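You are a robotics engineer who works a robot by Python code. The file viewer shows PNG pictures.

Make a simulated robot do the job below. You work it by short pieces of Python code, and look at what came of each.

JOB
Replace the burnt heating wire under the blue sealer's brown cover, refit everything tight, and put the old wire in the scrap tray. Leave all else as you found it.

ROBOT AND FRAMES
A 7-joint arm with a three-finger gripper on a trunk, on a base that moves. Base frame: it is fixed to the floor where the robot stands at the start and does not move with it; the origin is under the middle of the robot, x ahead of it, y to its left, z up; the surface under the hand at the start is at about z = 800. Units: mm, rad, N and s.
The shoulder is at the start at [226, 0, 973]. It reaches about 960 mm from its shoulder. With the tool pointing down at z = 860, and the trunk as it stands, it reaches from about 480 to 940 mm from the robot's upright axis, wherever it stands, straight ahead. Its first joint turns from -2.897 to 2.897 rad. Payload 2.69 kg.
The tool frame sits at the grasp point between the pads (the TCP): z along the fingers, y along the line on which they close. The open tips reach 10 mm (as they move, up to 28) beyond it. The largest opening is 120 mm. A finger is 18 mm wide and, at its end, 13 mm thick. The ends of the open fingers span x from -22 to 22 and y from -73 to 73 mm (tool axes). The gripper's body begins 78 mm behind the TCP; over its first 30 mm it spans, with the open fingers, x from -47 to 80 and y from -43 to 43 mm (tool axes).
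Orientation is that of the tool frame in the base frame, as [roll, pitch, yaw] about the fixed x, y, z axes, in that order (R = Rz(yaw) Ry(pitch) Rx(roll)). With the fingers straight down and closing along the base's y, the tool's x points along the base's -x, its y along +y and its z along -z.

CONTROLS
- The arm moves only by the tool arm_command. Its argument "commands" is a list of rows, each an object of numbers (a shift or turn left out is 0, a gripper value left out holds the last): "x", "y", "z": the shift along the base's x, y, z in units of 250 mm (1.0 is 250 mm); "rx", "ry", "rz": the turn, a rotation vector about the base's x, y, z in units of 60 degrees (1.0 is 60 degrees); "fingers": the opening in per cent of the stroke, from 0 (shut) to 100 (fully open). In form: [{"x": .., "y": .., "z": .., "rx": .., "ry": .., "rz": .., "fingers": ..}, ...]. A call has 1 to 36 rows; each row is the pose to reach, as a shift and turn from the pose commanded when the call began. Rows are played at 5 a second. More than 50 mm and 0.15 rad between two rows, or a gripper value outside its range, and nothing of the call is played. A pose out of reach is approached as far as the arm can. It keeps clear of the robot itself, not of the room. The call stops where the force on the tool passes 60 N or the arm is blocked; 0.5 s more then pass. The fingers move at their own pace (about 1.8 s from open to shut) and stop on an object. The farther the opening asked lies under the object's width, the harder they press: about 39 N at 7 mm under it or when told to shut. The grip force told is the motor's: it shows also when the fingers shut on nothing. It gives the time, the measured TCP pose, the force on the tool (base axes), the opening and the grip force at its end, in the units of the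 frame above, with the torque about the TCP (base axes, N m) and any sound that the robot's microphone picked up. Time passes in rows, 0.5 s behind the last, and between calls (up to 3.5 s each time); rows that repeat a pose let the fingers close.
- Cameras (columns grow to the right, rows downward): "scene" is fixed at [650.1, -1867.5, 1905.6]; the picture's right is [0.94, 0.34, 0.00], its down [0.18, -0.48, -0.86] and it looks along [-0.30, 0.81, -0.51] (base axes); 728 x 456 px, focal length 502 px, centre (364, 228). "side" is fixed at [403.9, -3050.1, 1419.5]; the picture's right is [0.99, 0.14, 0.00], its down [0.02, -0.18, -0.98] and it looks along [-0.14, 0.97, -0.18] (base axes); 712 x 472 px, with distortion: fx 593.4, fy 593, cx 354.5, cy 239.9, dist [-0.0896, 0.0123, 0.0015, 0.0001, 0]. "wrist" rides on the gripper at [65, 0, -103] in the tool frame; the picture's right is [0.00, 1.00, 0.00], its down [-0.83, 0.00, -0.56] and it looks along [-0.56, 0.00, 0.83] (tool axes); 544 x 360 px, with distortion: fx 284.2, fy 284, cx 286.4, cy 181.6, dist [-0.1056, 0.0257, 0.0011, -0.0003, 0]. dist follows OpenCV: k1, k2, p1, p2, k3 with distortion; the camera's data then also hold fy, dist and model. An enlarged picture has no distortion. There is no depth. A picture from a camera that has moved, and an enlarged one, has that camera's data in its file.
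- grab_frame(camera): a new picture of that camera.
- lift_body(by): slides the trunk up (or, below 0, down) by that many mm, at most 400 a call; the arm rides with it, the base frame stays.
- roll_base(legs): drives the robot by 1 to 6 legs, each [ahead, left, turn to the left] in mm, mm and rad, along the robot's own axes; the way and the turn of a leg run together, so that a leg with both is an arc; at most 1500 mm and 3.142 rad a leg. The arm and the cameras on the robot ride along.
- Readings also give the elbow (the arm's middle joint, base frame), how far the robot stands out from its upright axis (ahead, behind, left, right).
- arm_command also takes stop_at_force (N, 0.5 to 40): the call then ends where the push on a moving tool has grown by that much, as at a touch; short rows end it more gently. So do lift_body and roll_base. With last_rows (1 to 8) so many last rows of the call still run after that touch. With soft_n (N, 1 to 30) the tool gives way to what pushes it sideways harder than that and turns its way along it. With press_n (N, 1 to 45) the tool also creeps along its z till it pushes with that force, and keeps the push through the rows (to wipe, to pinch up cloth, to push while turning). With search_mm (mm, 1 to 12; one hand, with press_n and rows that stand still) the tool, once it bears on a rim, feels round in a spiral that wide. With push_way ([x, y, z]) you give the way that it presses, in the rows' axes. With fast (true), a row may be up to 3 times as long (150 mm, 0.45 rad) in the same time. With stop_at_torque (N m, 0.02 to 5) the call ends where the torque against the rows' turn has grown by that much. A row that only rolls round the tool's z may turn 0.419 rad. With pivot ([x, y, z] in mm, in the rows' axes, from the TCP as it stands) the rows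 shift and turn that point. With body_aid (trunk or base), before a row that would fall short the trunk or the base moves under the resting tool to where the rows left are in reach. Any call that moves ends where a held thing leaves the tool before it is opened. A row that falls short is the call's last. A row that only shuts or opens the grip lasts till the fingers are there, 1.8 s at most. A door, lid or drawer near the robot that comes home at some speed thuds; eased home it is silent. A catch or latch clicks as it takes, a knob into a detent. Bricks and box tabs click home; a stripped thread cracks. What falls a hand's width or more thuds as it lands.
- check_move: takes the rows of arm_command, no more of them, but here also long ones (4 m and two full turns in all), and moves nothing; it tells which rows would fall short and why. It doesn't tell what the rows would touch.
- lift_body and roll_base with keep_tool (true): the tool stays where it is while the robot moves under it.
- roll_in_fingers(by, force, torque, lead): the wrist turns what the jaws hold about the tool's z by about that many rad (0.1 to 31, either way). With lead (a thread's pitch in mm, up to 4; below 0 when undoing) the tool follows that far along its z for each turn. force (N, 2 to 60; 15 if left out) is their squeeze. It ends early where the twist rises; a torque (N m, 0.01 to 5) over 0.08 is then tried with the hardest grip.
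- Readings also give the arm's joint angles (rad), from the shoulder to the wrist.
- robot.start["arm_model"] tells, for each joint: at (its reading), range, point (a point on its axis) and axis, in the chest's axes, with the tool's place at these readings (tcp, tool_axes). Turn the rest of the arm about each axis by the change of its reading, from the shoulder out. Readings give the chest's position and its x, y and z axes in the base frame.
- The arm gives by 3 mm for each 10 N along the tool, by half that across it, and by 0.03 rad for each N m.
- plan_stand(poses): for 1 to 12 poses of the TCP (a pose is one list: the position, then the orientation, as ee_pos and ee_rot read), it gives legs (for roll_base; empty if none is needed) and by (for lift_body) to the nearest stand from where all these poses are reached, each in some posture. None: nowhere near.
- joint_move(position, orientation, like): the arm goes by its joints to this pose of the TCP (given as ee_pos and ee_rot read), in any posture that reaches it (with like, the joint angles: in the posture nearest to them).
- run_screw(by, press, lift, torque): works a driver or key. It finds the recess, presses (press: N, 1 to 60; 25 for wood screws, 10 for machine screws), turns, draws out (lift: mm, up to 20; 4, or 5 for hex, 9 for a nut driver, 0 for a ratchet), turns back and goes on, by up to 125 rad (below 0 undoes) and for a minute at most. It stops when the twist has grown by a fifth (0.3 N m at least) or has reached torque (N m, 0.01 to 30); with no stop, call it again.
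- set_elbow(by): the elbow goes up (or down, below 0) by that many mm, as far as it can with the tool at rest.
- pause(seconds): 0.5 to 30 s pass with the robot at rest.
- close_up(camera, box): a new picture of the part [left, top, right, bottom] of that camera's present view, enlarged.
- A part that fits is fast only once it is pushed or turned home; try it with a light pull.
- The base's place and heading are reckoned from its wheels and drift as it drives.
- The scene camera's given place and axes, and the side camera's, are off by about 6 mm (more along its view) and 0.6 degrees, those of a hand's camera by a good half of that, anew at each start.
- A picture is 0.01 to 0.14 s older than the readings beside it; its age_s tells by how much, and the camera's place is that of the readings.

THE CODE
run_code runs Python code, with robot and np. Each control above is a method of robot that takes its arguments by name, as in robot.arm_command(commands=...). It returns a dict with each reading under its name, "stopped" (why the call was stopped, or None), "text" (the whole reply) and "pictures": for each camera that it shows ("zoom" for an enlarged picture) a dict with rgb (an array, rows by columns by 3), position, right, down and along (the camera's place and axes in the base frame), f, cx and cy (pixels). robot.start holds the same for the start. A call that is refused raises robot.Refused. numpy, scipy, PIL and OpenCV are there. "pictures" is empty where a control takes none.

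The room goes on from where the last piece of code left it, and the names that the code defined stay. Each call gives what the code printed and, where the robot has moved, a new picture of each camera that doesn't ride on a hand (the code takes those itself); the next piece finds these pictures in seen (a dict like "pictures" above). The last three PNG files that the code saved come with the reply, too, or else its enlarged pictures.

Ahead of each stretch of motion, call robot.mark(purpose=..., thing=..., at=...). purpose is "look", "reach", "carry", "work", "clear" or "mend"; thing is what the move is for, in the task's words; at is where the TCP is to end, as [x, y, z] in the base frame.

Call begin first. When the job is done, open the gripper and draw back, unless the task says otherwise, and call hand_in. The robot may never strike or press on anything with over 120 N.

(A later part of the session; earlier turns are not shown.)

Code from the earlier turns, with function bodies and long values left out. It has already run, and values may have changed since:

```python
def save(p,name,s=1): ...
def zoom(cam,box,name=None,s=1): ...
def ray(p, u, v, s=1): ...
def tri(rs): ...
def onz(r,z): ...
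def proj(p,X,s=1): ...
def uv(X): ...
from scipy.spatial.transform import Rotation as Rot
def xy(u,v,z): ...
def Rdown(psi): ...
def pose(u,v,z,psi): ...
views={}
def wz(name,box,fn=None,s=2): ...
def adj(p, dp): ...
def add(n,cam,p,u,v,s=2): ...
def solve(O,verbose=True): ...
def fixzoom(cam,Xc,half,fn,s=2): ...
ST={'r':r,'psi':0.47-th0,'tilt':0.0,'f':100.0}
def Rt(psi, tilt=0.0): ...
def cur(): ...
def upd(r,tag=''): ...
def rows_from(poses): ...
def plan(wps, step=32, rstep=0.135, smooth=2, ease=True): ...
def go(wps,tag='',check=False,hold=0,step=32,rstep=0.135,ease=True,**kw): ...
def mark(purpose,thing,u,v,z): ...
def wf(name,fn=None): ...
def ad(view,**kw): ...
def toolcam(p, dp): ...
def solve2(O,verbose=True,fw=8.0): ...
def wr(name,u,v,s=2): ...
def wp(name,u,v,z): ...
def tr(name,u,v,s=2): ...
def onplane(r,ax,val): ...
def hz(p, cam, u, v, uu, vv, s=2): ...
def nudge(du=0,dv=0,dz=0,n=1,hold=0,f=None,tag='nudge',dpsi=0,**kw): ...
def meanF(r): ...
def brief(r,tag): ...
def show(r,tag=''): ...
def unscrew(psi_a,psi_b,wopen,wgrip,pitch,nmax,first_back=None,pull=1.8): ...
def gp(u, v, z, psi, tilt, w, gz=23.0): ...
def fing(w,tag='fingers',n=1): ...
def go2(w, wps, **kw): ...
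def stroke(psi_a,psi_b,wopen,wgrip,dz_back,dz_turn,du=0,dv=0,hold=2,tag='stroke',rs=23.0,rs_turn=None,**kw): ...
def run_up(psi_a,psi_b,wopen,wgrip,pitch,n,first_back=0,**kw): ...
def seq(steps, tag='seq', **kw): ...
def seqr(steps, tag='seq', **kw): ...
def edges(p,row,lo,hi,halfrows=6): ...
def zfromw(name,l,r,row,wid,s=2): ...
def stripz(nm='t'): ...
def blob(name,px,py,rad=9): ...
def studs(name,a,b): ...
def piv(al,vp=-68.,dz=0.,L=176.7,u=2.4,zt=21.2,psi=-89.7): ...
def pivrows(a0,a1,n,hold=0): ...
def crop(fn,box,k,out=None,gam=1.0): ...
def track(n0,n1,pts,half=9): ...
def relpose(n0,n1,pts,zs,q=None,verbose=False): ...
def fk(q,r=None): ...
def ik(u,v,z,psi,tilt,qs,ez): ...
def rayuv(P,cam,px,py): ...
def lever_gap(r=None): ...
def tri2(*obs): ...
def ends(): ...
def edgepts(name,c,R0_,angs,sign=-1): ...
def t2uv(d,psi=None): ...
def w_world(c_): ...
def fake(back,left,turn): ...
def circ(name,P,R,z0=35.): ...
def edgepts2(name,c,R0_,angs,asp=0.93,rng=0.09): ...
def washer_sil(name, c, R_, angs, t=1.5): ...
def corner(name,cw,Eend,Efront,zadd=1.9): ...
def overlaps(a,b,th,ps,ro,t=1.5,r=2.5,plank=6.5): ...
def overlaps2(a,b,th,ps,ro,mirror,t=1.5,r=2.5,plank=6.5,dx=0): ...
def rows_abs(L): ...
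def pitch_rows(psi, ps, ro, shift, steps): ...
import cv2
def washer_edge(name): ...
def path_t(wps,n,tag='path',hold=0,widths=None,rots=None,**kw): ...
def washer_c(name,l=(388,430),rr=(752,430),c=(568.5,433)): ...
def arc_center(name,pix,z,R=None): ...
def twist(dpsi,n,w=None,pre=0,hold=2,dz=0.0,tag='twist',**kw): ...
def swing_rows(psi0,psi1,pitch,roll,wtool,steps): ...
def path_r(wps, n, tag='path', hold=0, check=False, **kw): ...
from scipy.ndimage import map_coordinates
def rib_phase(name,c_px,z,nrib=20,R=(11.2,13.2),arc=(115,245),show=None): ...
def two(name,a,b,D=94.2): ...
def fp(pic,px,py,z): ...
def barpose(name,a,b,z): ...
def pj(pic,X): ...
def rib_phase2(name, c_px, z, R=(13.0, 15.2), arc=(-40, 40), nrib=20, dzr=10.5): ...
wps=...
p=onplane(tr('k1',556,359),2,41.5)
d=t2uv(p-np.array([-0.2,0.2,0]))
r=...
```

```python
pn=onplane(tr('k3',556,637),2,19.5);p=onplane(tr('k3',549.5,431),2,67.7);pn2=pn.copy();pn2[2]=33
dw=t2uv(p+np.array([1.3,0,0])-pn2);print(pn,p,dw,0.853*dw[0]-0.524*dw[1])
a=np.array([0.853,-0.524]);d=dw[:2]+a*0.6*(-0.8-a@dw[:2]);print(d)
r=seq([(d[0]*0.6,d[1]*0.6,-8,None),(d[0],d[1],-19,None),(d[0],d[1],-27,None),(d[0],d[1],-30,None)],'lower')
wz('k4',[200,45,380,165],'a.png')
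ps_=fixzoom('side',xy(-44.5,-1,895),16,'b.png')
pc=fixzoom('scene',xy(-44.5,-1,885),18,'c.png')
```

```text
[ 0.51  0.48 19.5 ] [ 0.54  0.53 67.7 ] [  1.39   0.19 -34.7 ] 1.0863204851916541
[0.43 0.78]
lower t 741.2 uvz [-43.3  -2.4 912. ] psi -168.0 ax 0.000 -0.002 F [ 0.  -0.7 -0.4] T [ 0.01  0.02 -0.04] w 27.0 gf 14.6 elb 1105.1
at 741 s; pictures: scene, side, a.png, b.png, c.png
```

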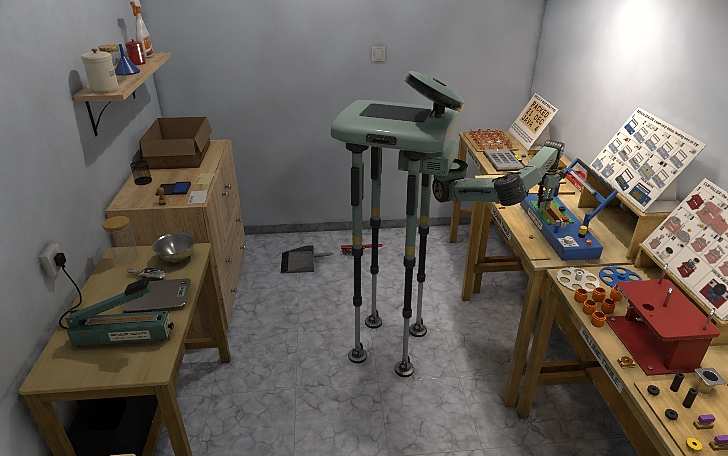

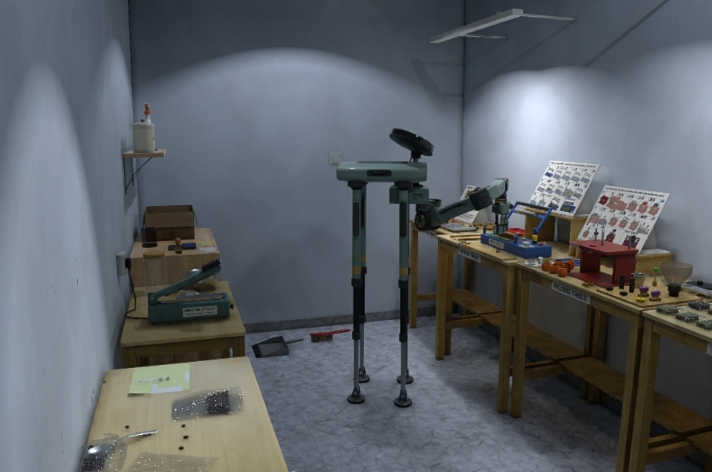

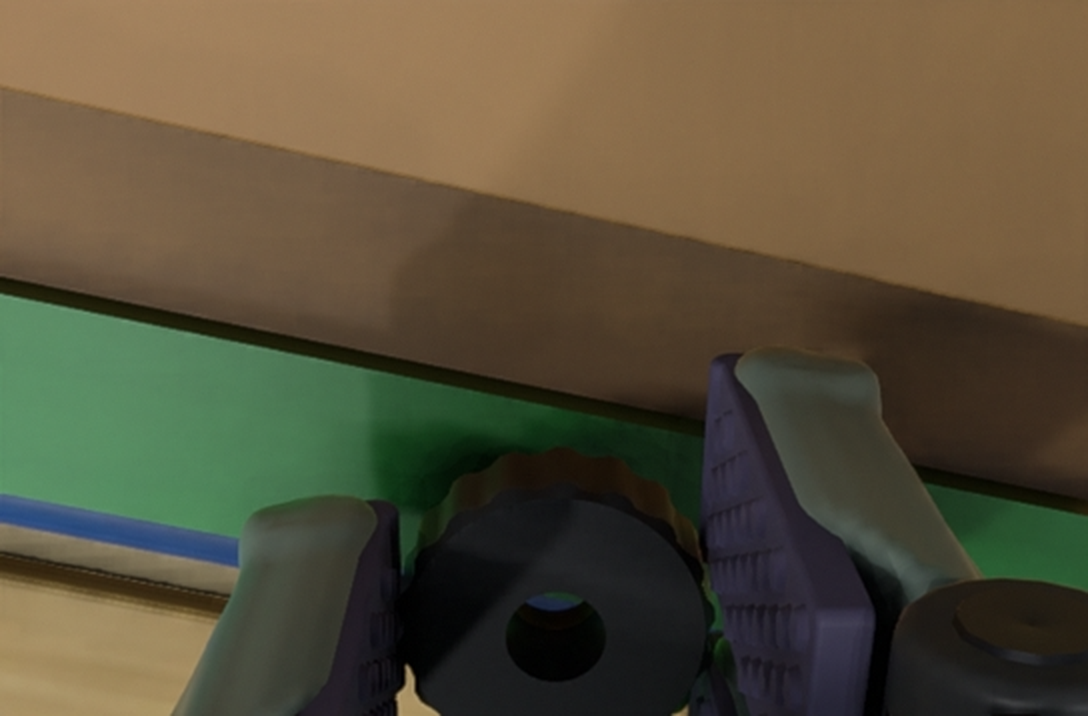

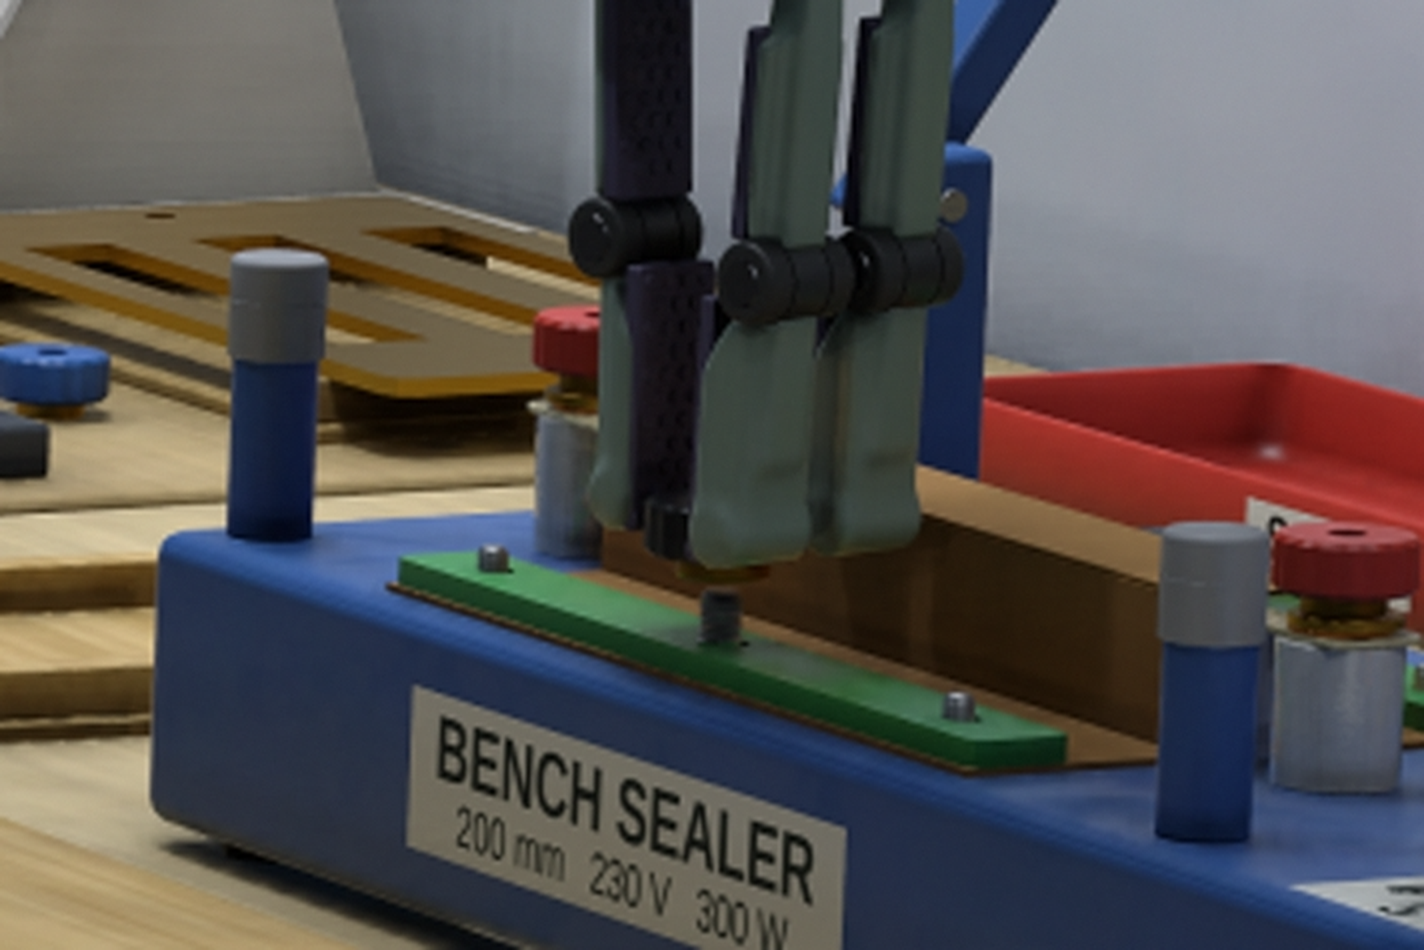

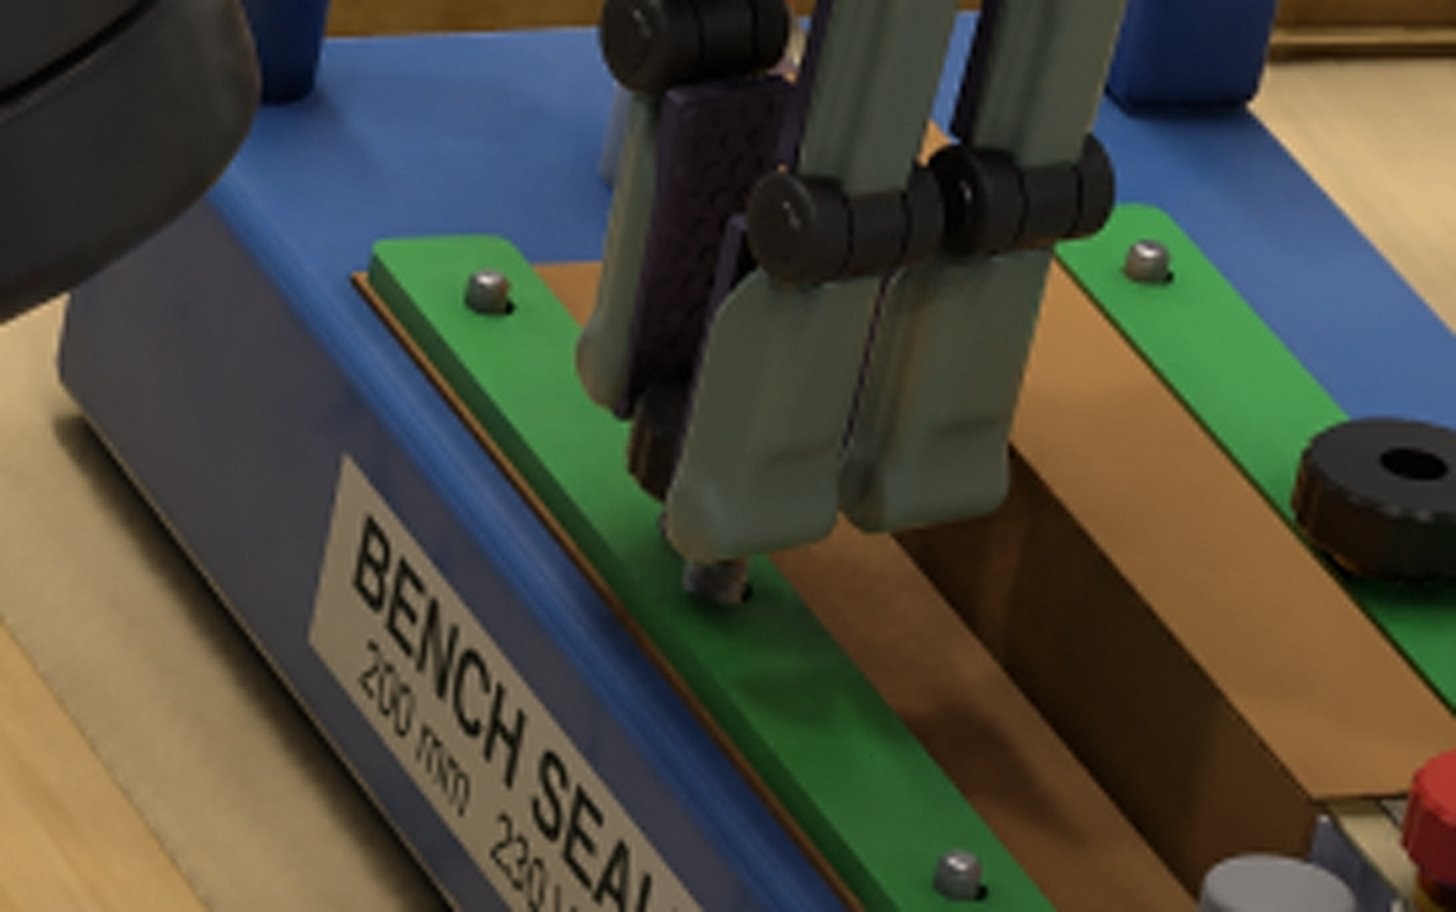

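```python
r=seq([(-0.6*min(1,k/2),-0.5*min(1,k/2),-k,None) for k in (1.2,2.8,4.5,6.3,8.2,10)],'seat blkF',stop_at_force=4)
wz('k5',[200,75,380,195],'a.png')
ps_=fixzoom('side',xy(-44.5,-1,895),16,'b.png')
print(robot.check_move(commands=[dict(rz=-122/60)])['text'])
```

```text
seat blkF t 742.7 uvz [-45.1  -2.7 909.9] psi -168.0 ax 0.002 -0.001 F [1.4 0.2 0.1] T [0.04 0.02 0.01] w 26.7 gf 14.5 elb 1105.1 STOP stopped in row 5: the force on the tool changed by as much as was asked; the commanded pose now lies on the row's line, as far along as the tool got
    stopped in row 5: the force on the tool changed by as much as was asked; the commanded pose now lies on the row's line, as far along as the tool got
every row is in reach
at 743 s; pictures: scene, side, a.png, b.png
```

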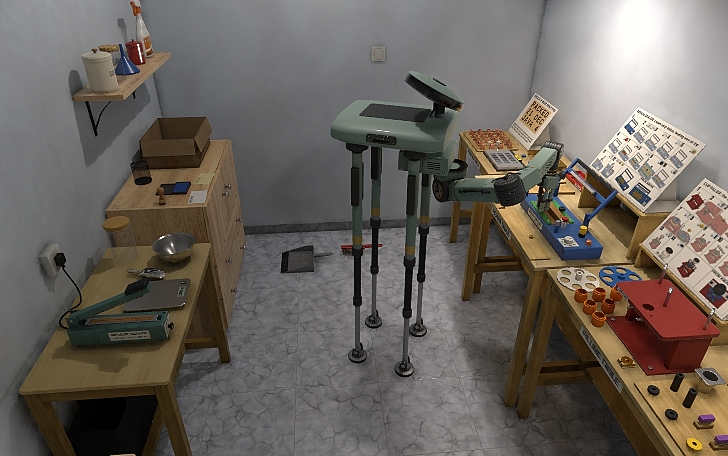

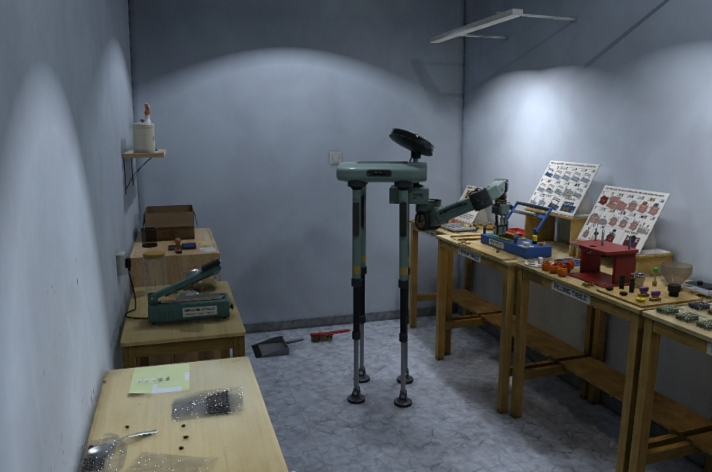

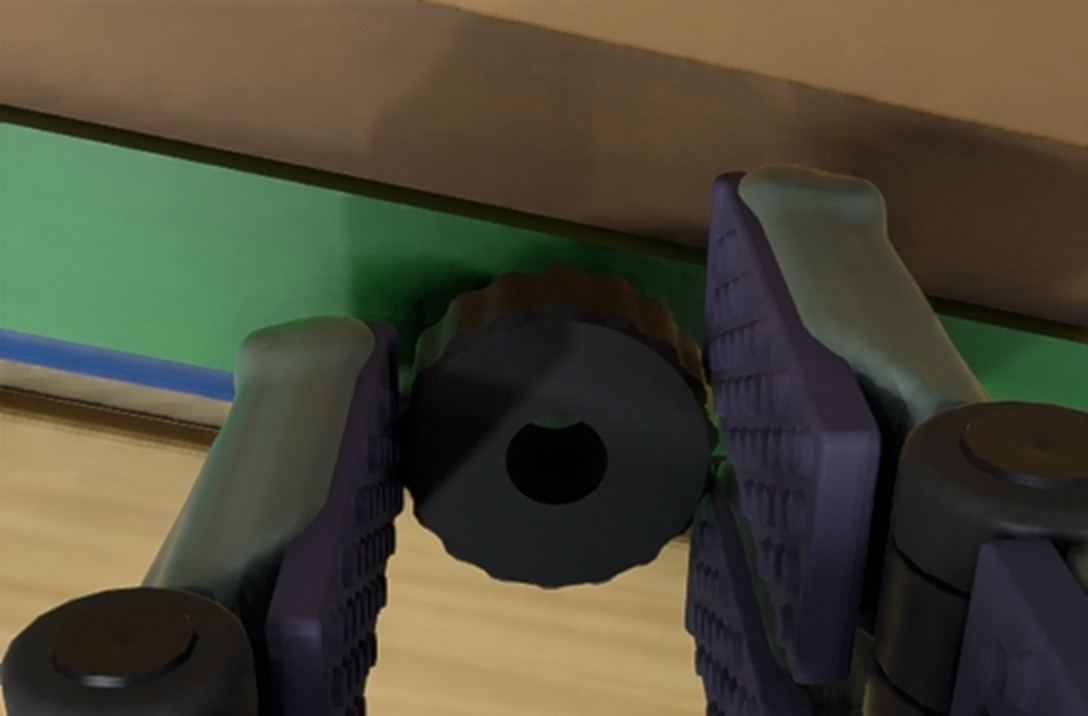

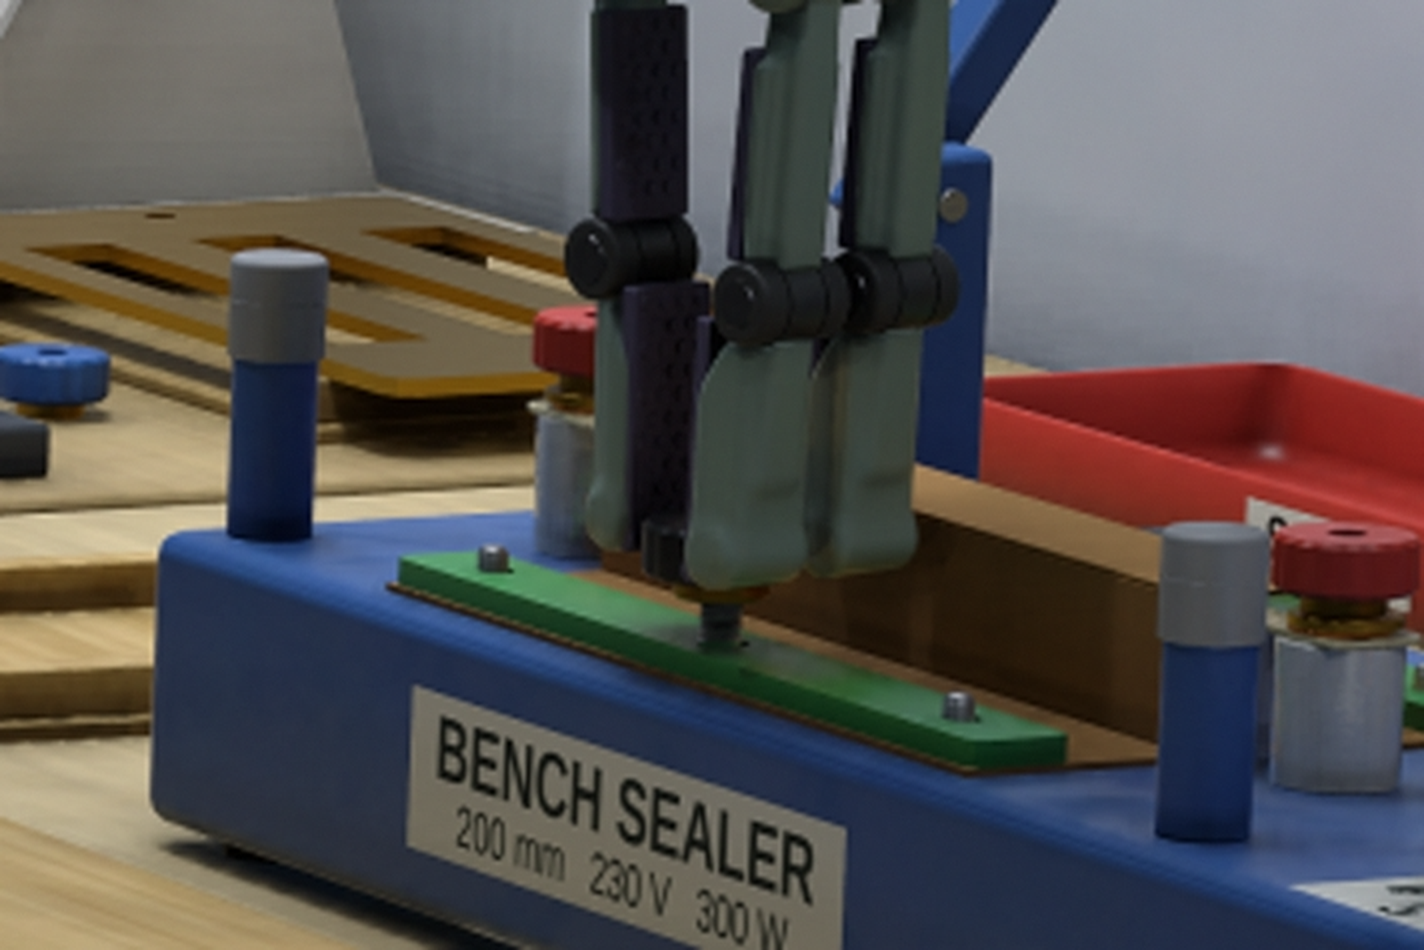

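```python
def lineoff(name,P,z,ref):
    A=np.array([onplane(tr(name,*p),2,z)[:2] for p in P]);k=np.polyfit(A[:,1],A[:,0],1);return (np.polyval(k,ref[1])-ref[0])/np.hypot(1,k[0]),np.degrees(np.arctan(k[0]))
for zs in (67.7,):
    s3=onplane(tr('k3',549.5,431),2,zs)
    print('k3 bar edge',lineoff('k3',[(2,195),(300,257),(700,341)],zs+11.3,s3),'ridge',lineoff('k3',[(2,3),(500,113),(1080,241)],zs-11.7,s3))
n5=onplane(tr('k5',556,460),2,19.5);print(n5)
for zs in (32.6,33.6,34.6):
    print(zs,'k5 bar edge',lineoff('k5',[(2,123),(300,181),(700,262)],zs+11.3,n5),'ridge',lineoff('k5',[(430,2),(750,73),(1080,146)],zs-11.7,n5))
crop('b.png',(620,520,840,670),6,'c.png',0.6)
```

```text
k3 bar edge (np.float64(9.713766626280185), np.float64(-11.797604175733678)) ridge (np.float64(33.06891007714627), np.float64(-11.716671632272673))
[ 0.55  0.43 19.5 ]
32.6 k5 bar edge (np.float64(10.545852397390417), np.float64(-11.651431239010034)) ridge (np.float64(33.5743982922314), np.float64(-12.084605374691163))
33.6 k5 bar edge (np.float64(10.191146753329596), np.float64(-11.65143123901002)) ridge (np.float64(33.340097136819125), np.float64(-12.084605374691167))
34.6 k5 bar edge (np.float64(9.836441109268781), np.float64(-11.651431239010009)) ridge (np.float64(33.105795981406864), np.float64(-12.084605374691158))
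at 743 s; pictures: c.png
```

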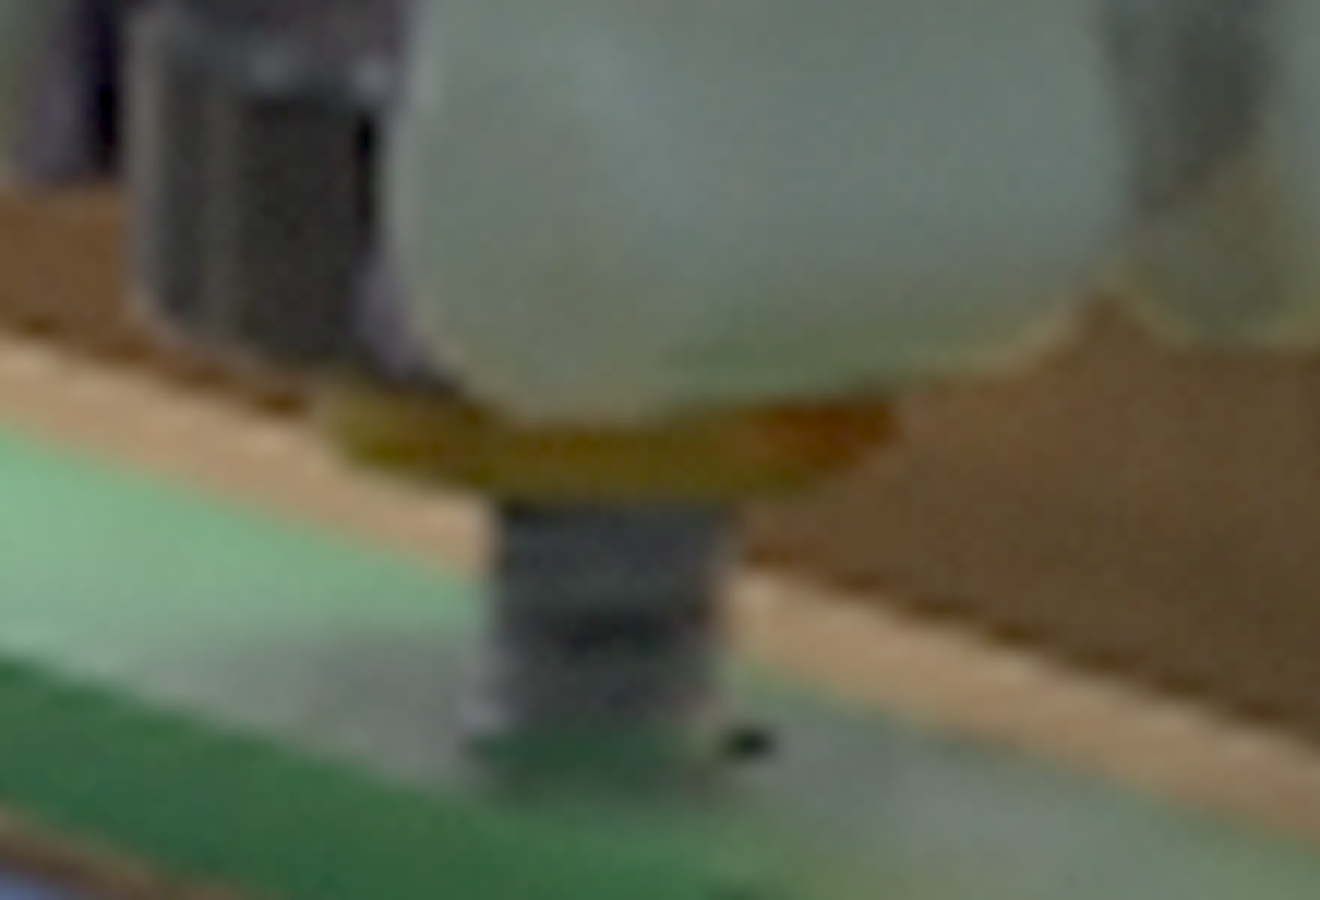

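```python
r=seq([(0.4,0.5,0.3,None),(0.7,0.9,0,None),(0.7,0.9,-1.3,None),(0.7,0.9,-2.8,None),(0.7,0.9,-4.4,None),(0.7,0.9,-6,None)],'seat blkF',stop_at_force=4)
wz('k6',[200,75,380,195],'a.png')
ps_=fixzoom('side',xy(-44.5,-1,895),16,'b.png')
```

```text
seat blkF t 744.7 uvz [-43.1  -1.9 905.2] psi -168.0 ax 0.002 -0.001 F [-0.1 -0.   0.8] T [-0.01  0.    0.  ] w 26.7 gf 14.5 elb 1103.9 STOP stopped in row 6: the force on the tool changed by as much as was asked; the commanded pose now lies on the row's line, as far along as the tool got
    stopped in row 6: the force on the tool changed by as much as was asked; the commanded pose now lies on the row's line, as far along as the tool got
at 745 s; pictures: scene, side, a.png, b.png
```

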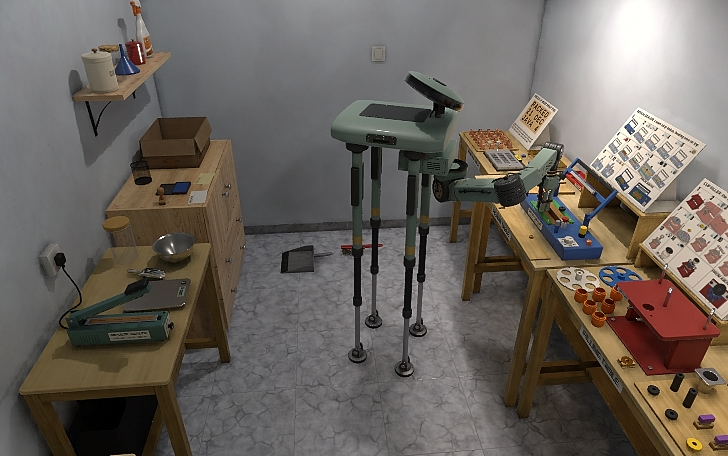

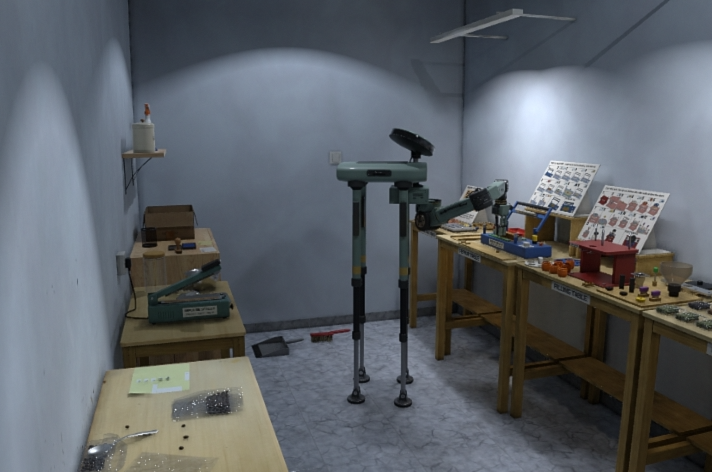

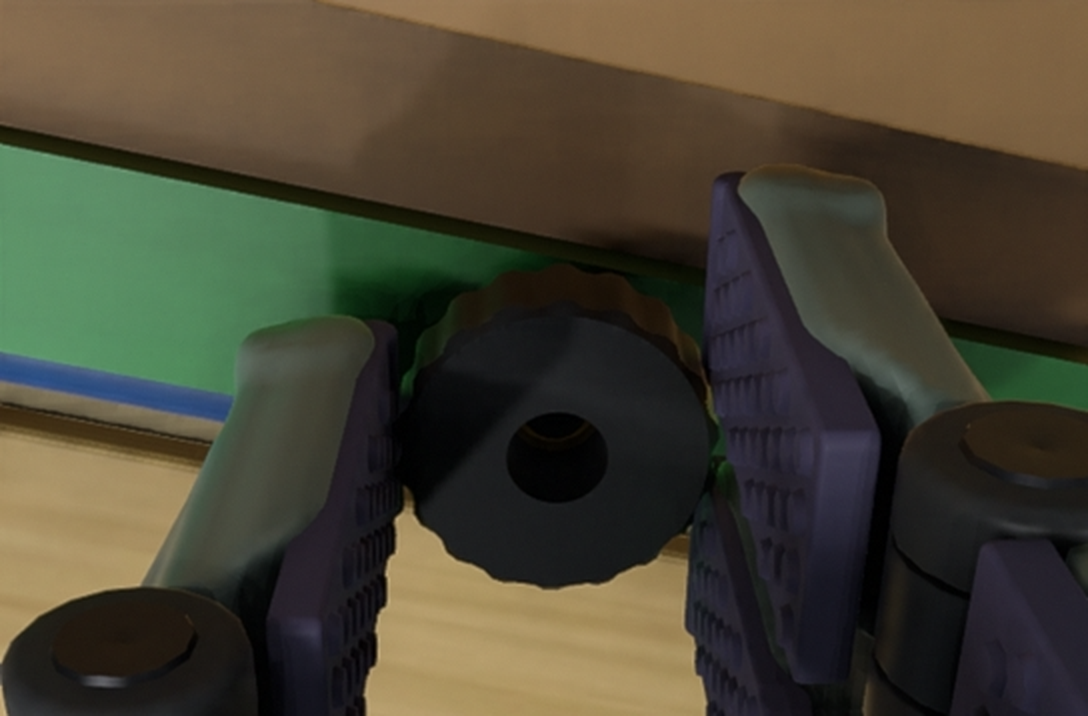

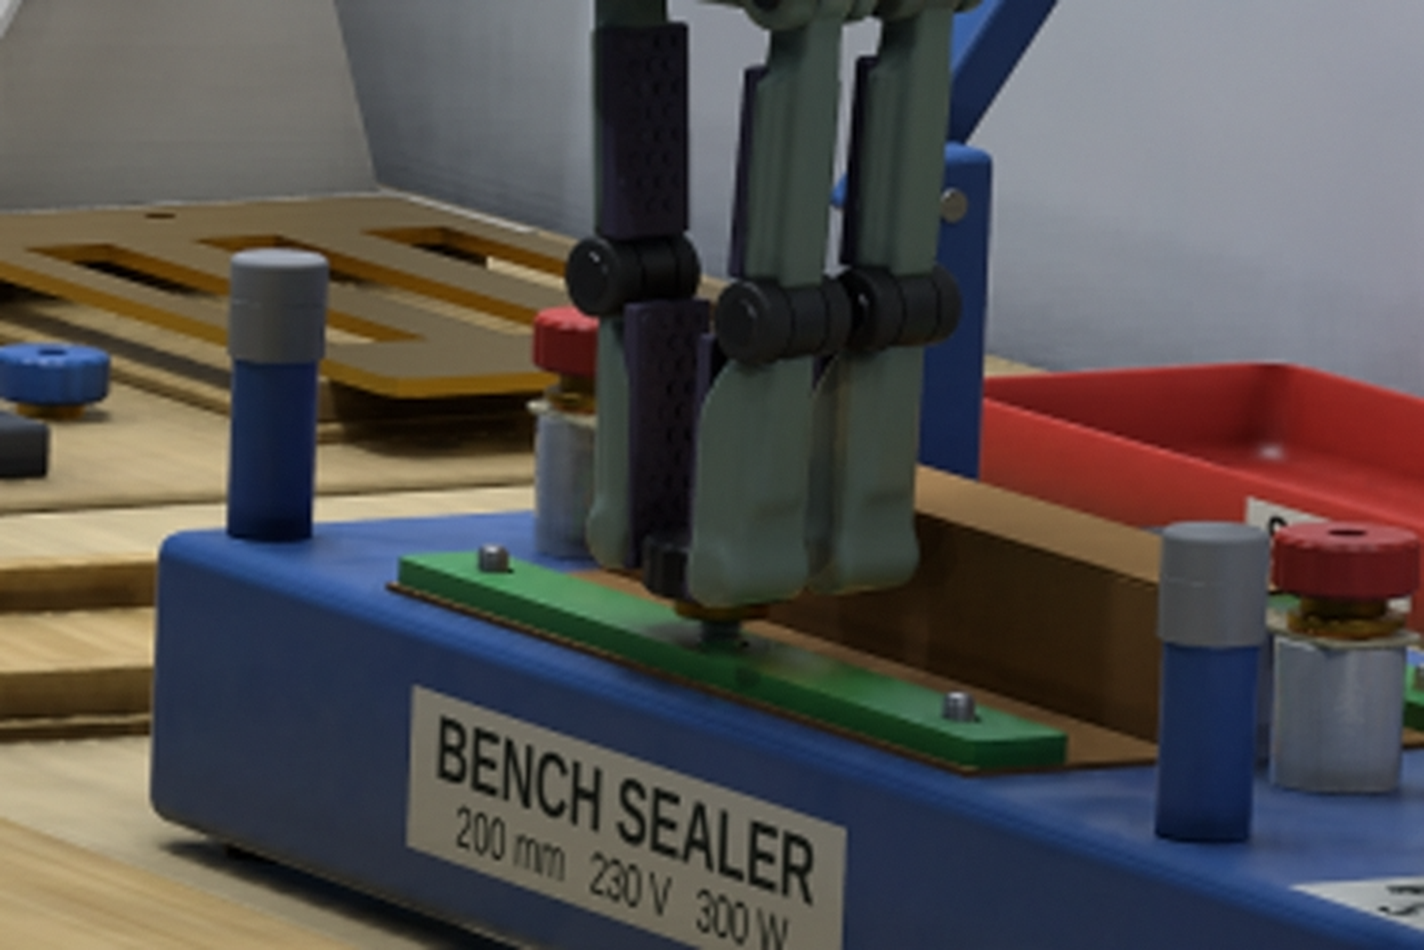

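```python
mark('work','front black nut',-44,-2,898)
r=stroke(-168,-288,34,23,-0.6,-0.6,hold=1,tag='f1',stop_at_torque=0.2)
for k in range(2):
    if r['stopped']: break
    r=stroke(-168,-288,34,23.5,-0.3 if k==0 else 0,-0.5,hold=1,tag='f%d'%(k+2),stop_at_torque=0.2)
wz('k7',[200,75,380,195],'a.png')
ps_=fixzoom('side',xy(-44.5,-1,895),16,'b.png')
print(r["joints allow a turn about the tool's z of"])
```

```text
f1 t 746.4 uvz [-44.5  -3.  905.5] psi -288.3 ax 0.003 -0.003 F [-0.2 -5.3  3.4] T [-0.15  0.01  0.02] w 26.7 gf 14.5 elb 1115.6 
f2 t 751.0 uvz [-44.1  -2.3 903. ] psi -287.6 ax 0.001 -0.006 F [-3.3 -2.8  0.2] T [-0.13  0.16  0.  ] w 26.7 gf 15.1 elb 1121.2 
f3 t 755.6 uvz [-43.6  -3.7 903.5] psi -288.1 ax 0.005 -0.000 F [-1.  -3.7  1.4] T [-0.11  0.04  0.04] w 26.7 gf 14.7 elb 1110.1 
[0.349, -5.76]
at 756 s; pictures: scene, side, a.png, b.png
```

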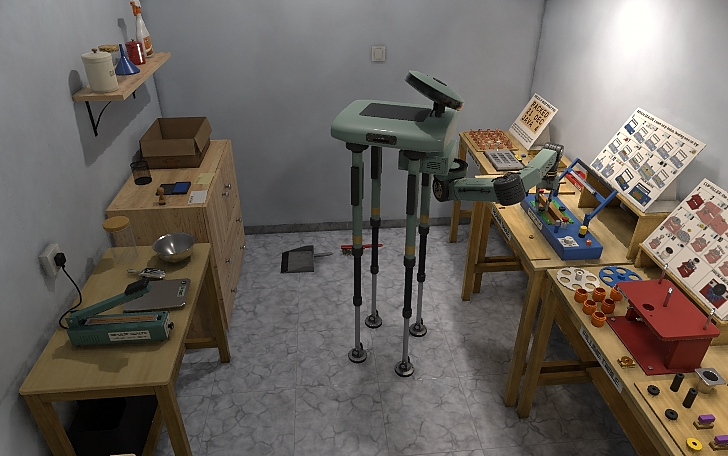

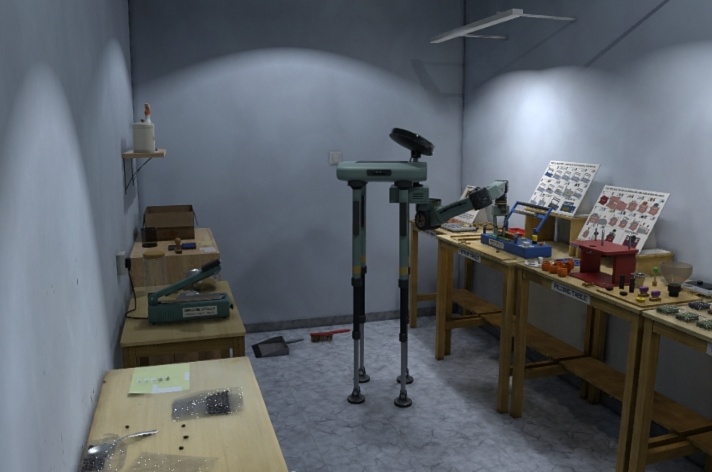

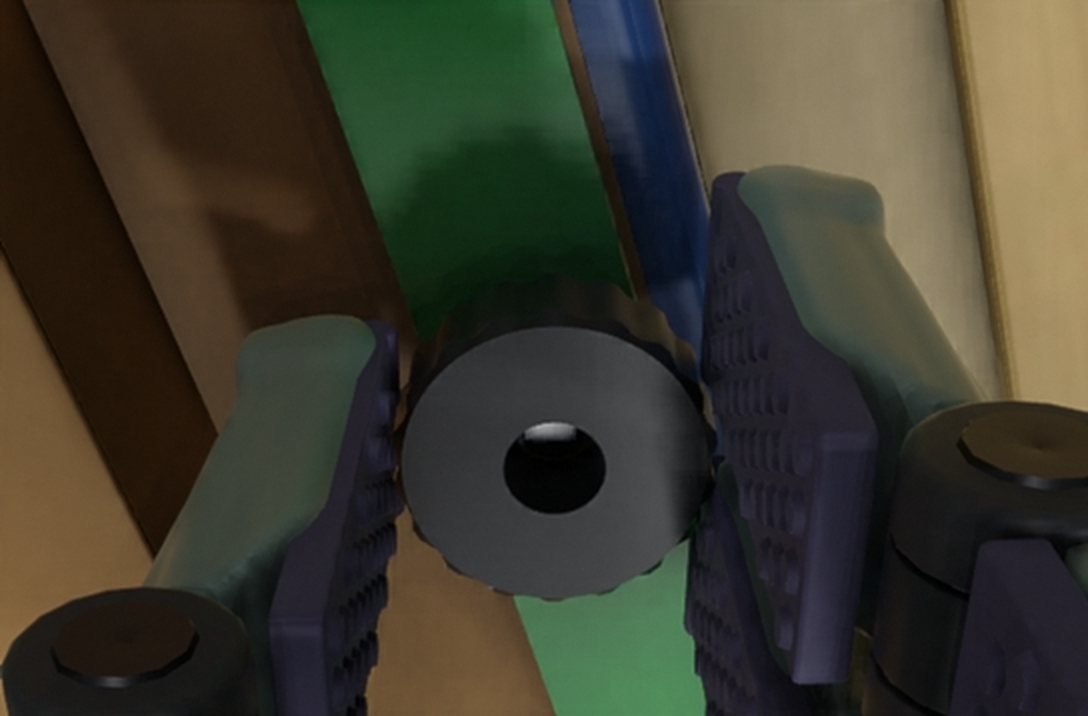

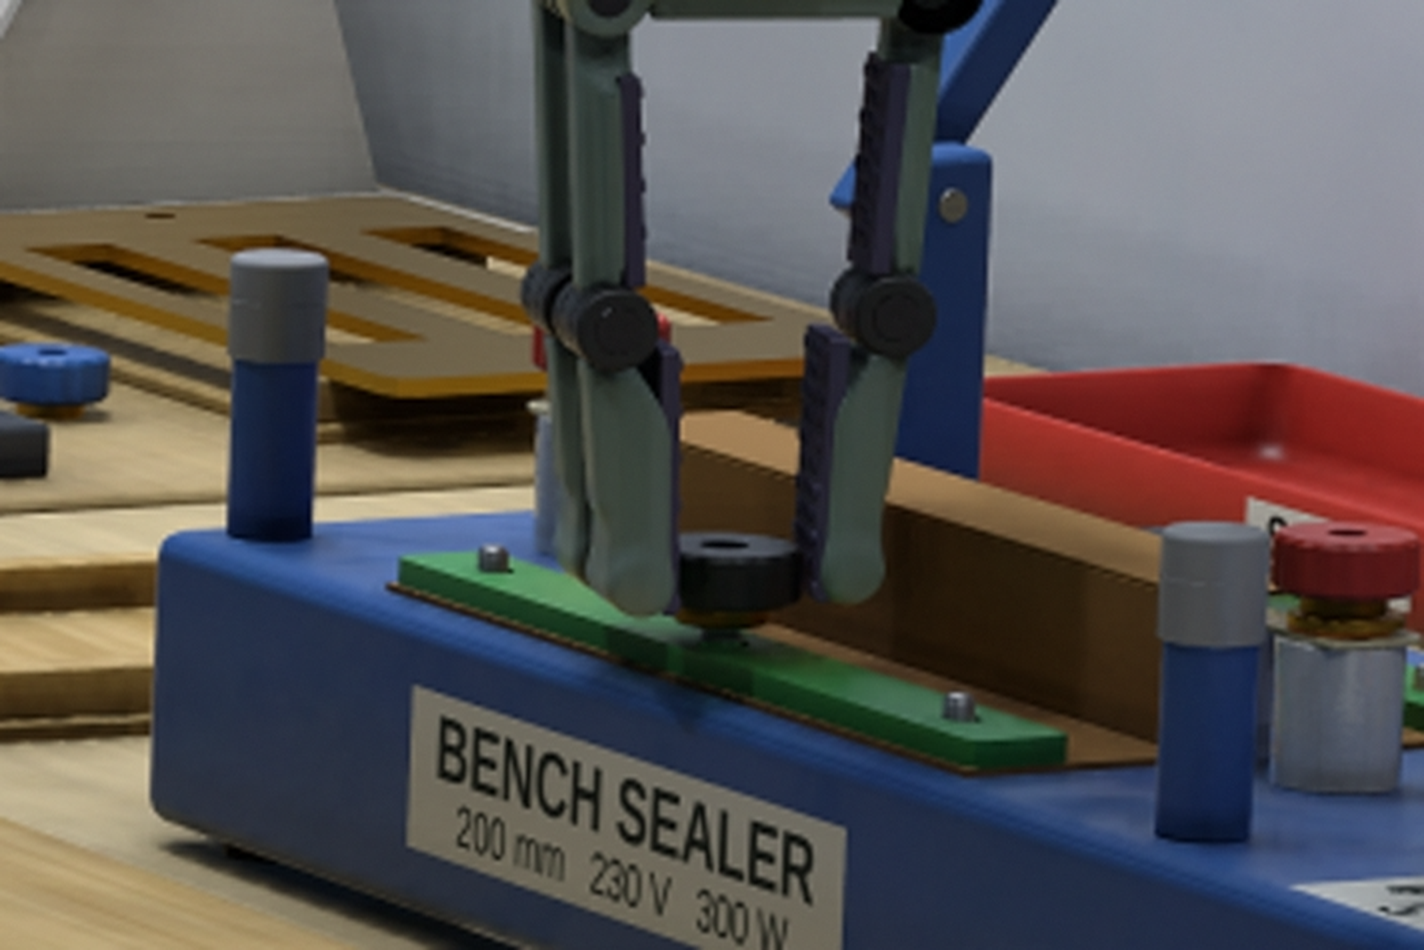

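```python
print(cur())
mark('work','front black nut',-43.6,-3.9,900)
for i in range(3):
    r=stroke(-168,-288,34,23.5,0,-0.5,du=(-0.1 if i==0 else 0),dv=(-0.2 if i==0 else 0),hold=1,stop_at_torque=0.14,tag=f'F{i+4}')
    print(r['stopped'] if isinstance(r,dict) else r)
    print(cur())
    if isinstance(r,dict) and r['stopped']: break
wz('F6',[200,75,380,195],'a.png')
fixzoom('side',xy(-44.5,-1,895),16,'b.png')
```

```text
(array([732.4, 139.2, 903.5]), Rotation.from_matrix(array([[ 0.12, -0.99,  0.  ],
                            [-0.99, -0.12,  0.  ],
                            [-0.  , -0.  , -1.  ]])))
F4 t 760.1 uvz [-43.2  -3.4 903.1] psi -288.3 ax 0.003 -0.005 F [-1.2 -5.5  1.3] T [-0.12 -0.03  0.03] w 26.7 gf 14.5 elb 1110.8 
None
(array([732.6, 139.6, 903.1]), Rotation.from_matrix(array([[ 0.12, -0.99,  0.01],
                            [-0.99, -0.12, -0.  ],
                            [ 0.  , -0.  , -1.  ]])))
F5 t 764.9 uvz [-44.8  -2.9 903.1] psi -287.9 ax -0.002 -0.007 F [-1.5 -3.4  1.4] T [-0.09  0.01  0.01] w 26.7 gf 14.8 elb 1121.4 
None
(array([730.9, 139.4, 903.1]), Rotation.from_matrix(array([[ 0.13, -0.99,  0.  ],
                            [-0.99, -0.13, -0.01],
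                            [ 0.01, -0.  , -1.  ]])))
F6 t 769.1 uvz [-44.9  -4.1 901.7] psi -288.1 ax 0.003 -0.007 F [-0.2 -5.1  0.2] T [-0.15  0.    0.04] w 26.7 gf 14.8 elb 1116.8 
None
(array([731.4, 138.3, 901.7]), Rotation.from_matrix(array([[ 0.12, -0.99,  0.01],
                            [-0.99, -0.12, -0.01],
                            [ 0.01, -0.  , -1.  ]])))
at 769 s; pictures: scene, side, a.png, b.png
```

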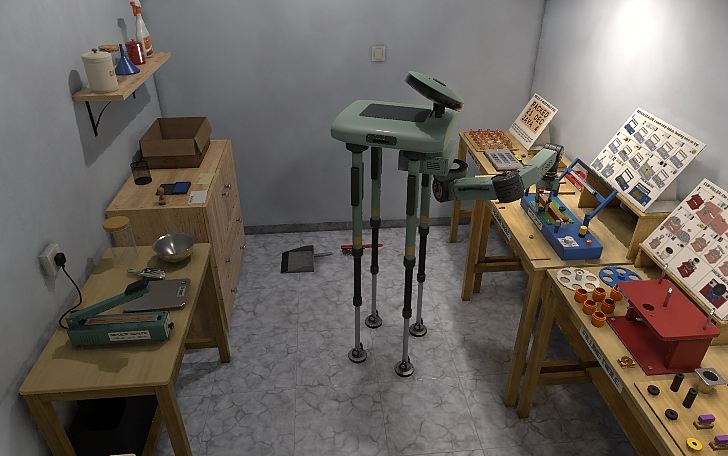

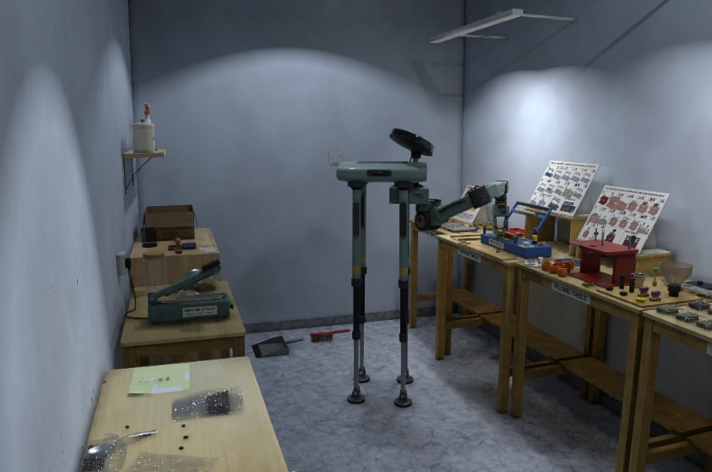

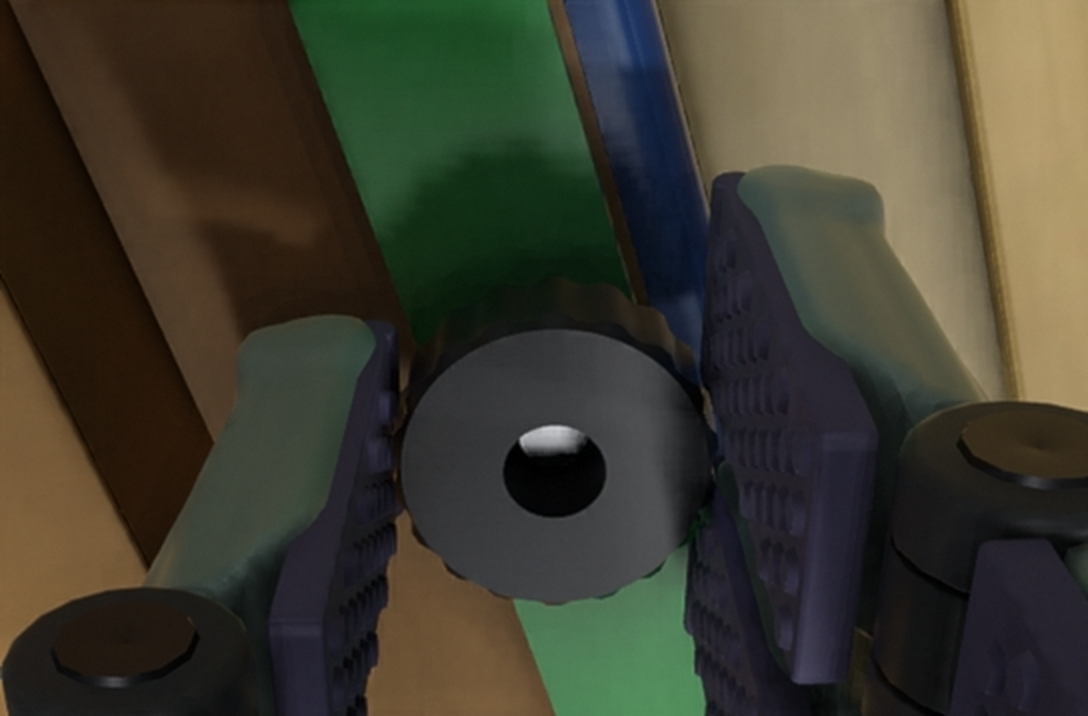

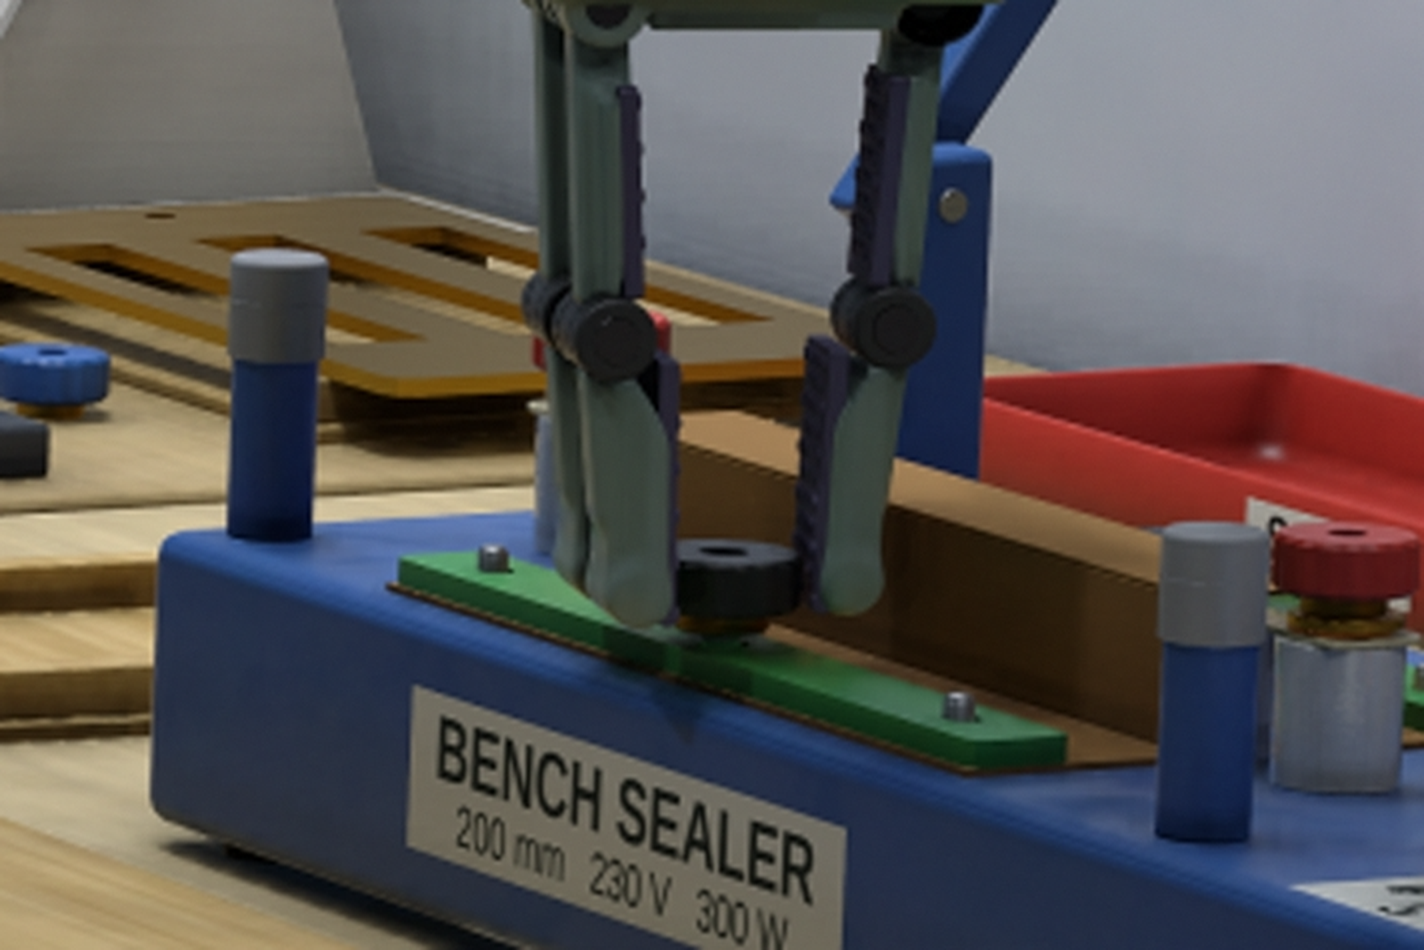

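```python
for i in range(4):
    r=stroke(-168,-288,34,23.5,0,-0.5,du=0,dv=(-0.4 if i==0 else 0),hold=1,stop_at_torque=0.14,tag=f'F{i+7}')
    print(r['stopped'])
    if r['stopped']: break
wz('F10',[200,75,380,195],'a.png')
fixzoom('side',xy(-44.5,-1,895),16,'b.png')
```

```text
F7 t 773.8 uvz [-44.5  -4.1 901.8] psi -287.7 ax 0.002 -0.004 F [-0.2 -3.4  1. ] T [-0.08  0.   -0.05] w 26.7 gf 14.8 elb 1109.8 
None
F8 t 778.0 uvz [-44.9  -3.9 901.2] psi -288.0 ax -0.002 -0.002 F [-0.4 -3.4  0.4] T [-0.04  0.03  0.03] w 26.7 gf 14.7 elb 1121.0 
None
F9 t 782.5 uvz [-43.9  -2.9 901.3] psi -287.9 ax 0.003 -0.001 F [ 0.4 -1.5  0.8] T [-0.04 -0.04  0.07] w 26.7 gf 13.8 elb 1113.3 
None
F10 t 786.9 uvz [-43.8  -3.4 900.9] psi -288.2 ax 0.000 -0.007 F [ 0.4 -5.5 -0.1] T [-0.09  0.03  0.06] w 26.7 gf 14.7 elb 1118.1 
None
at 787 s; pictures: scene, side, a.png, b.png
```

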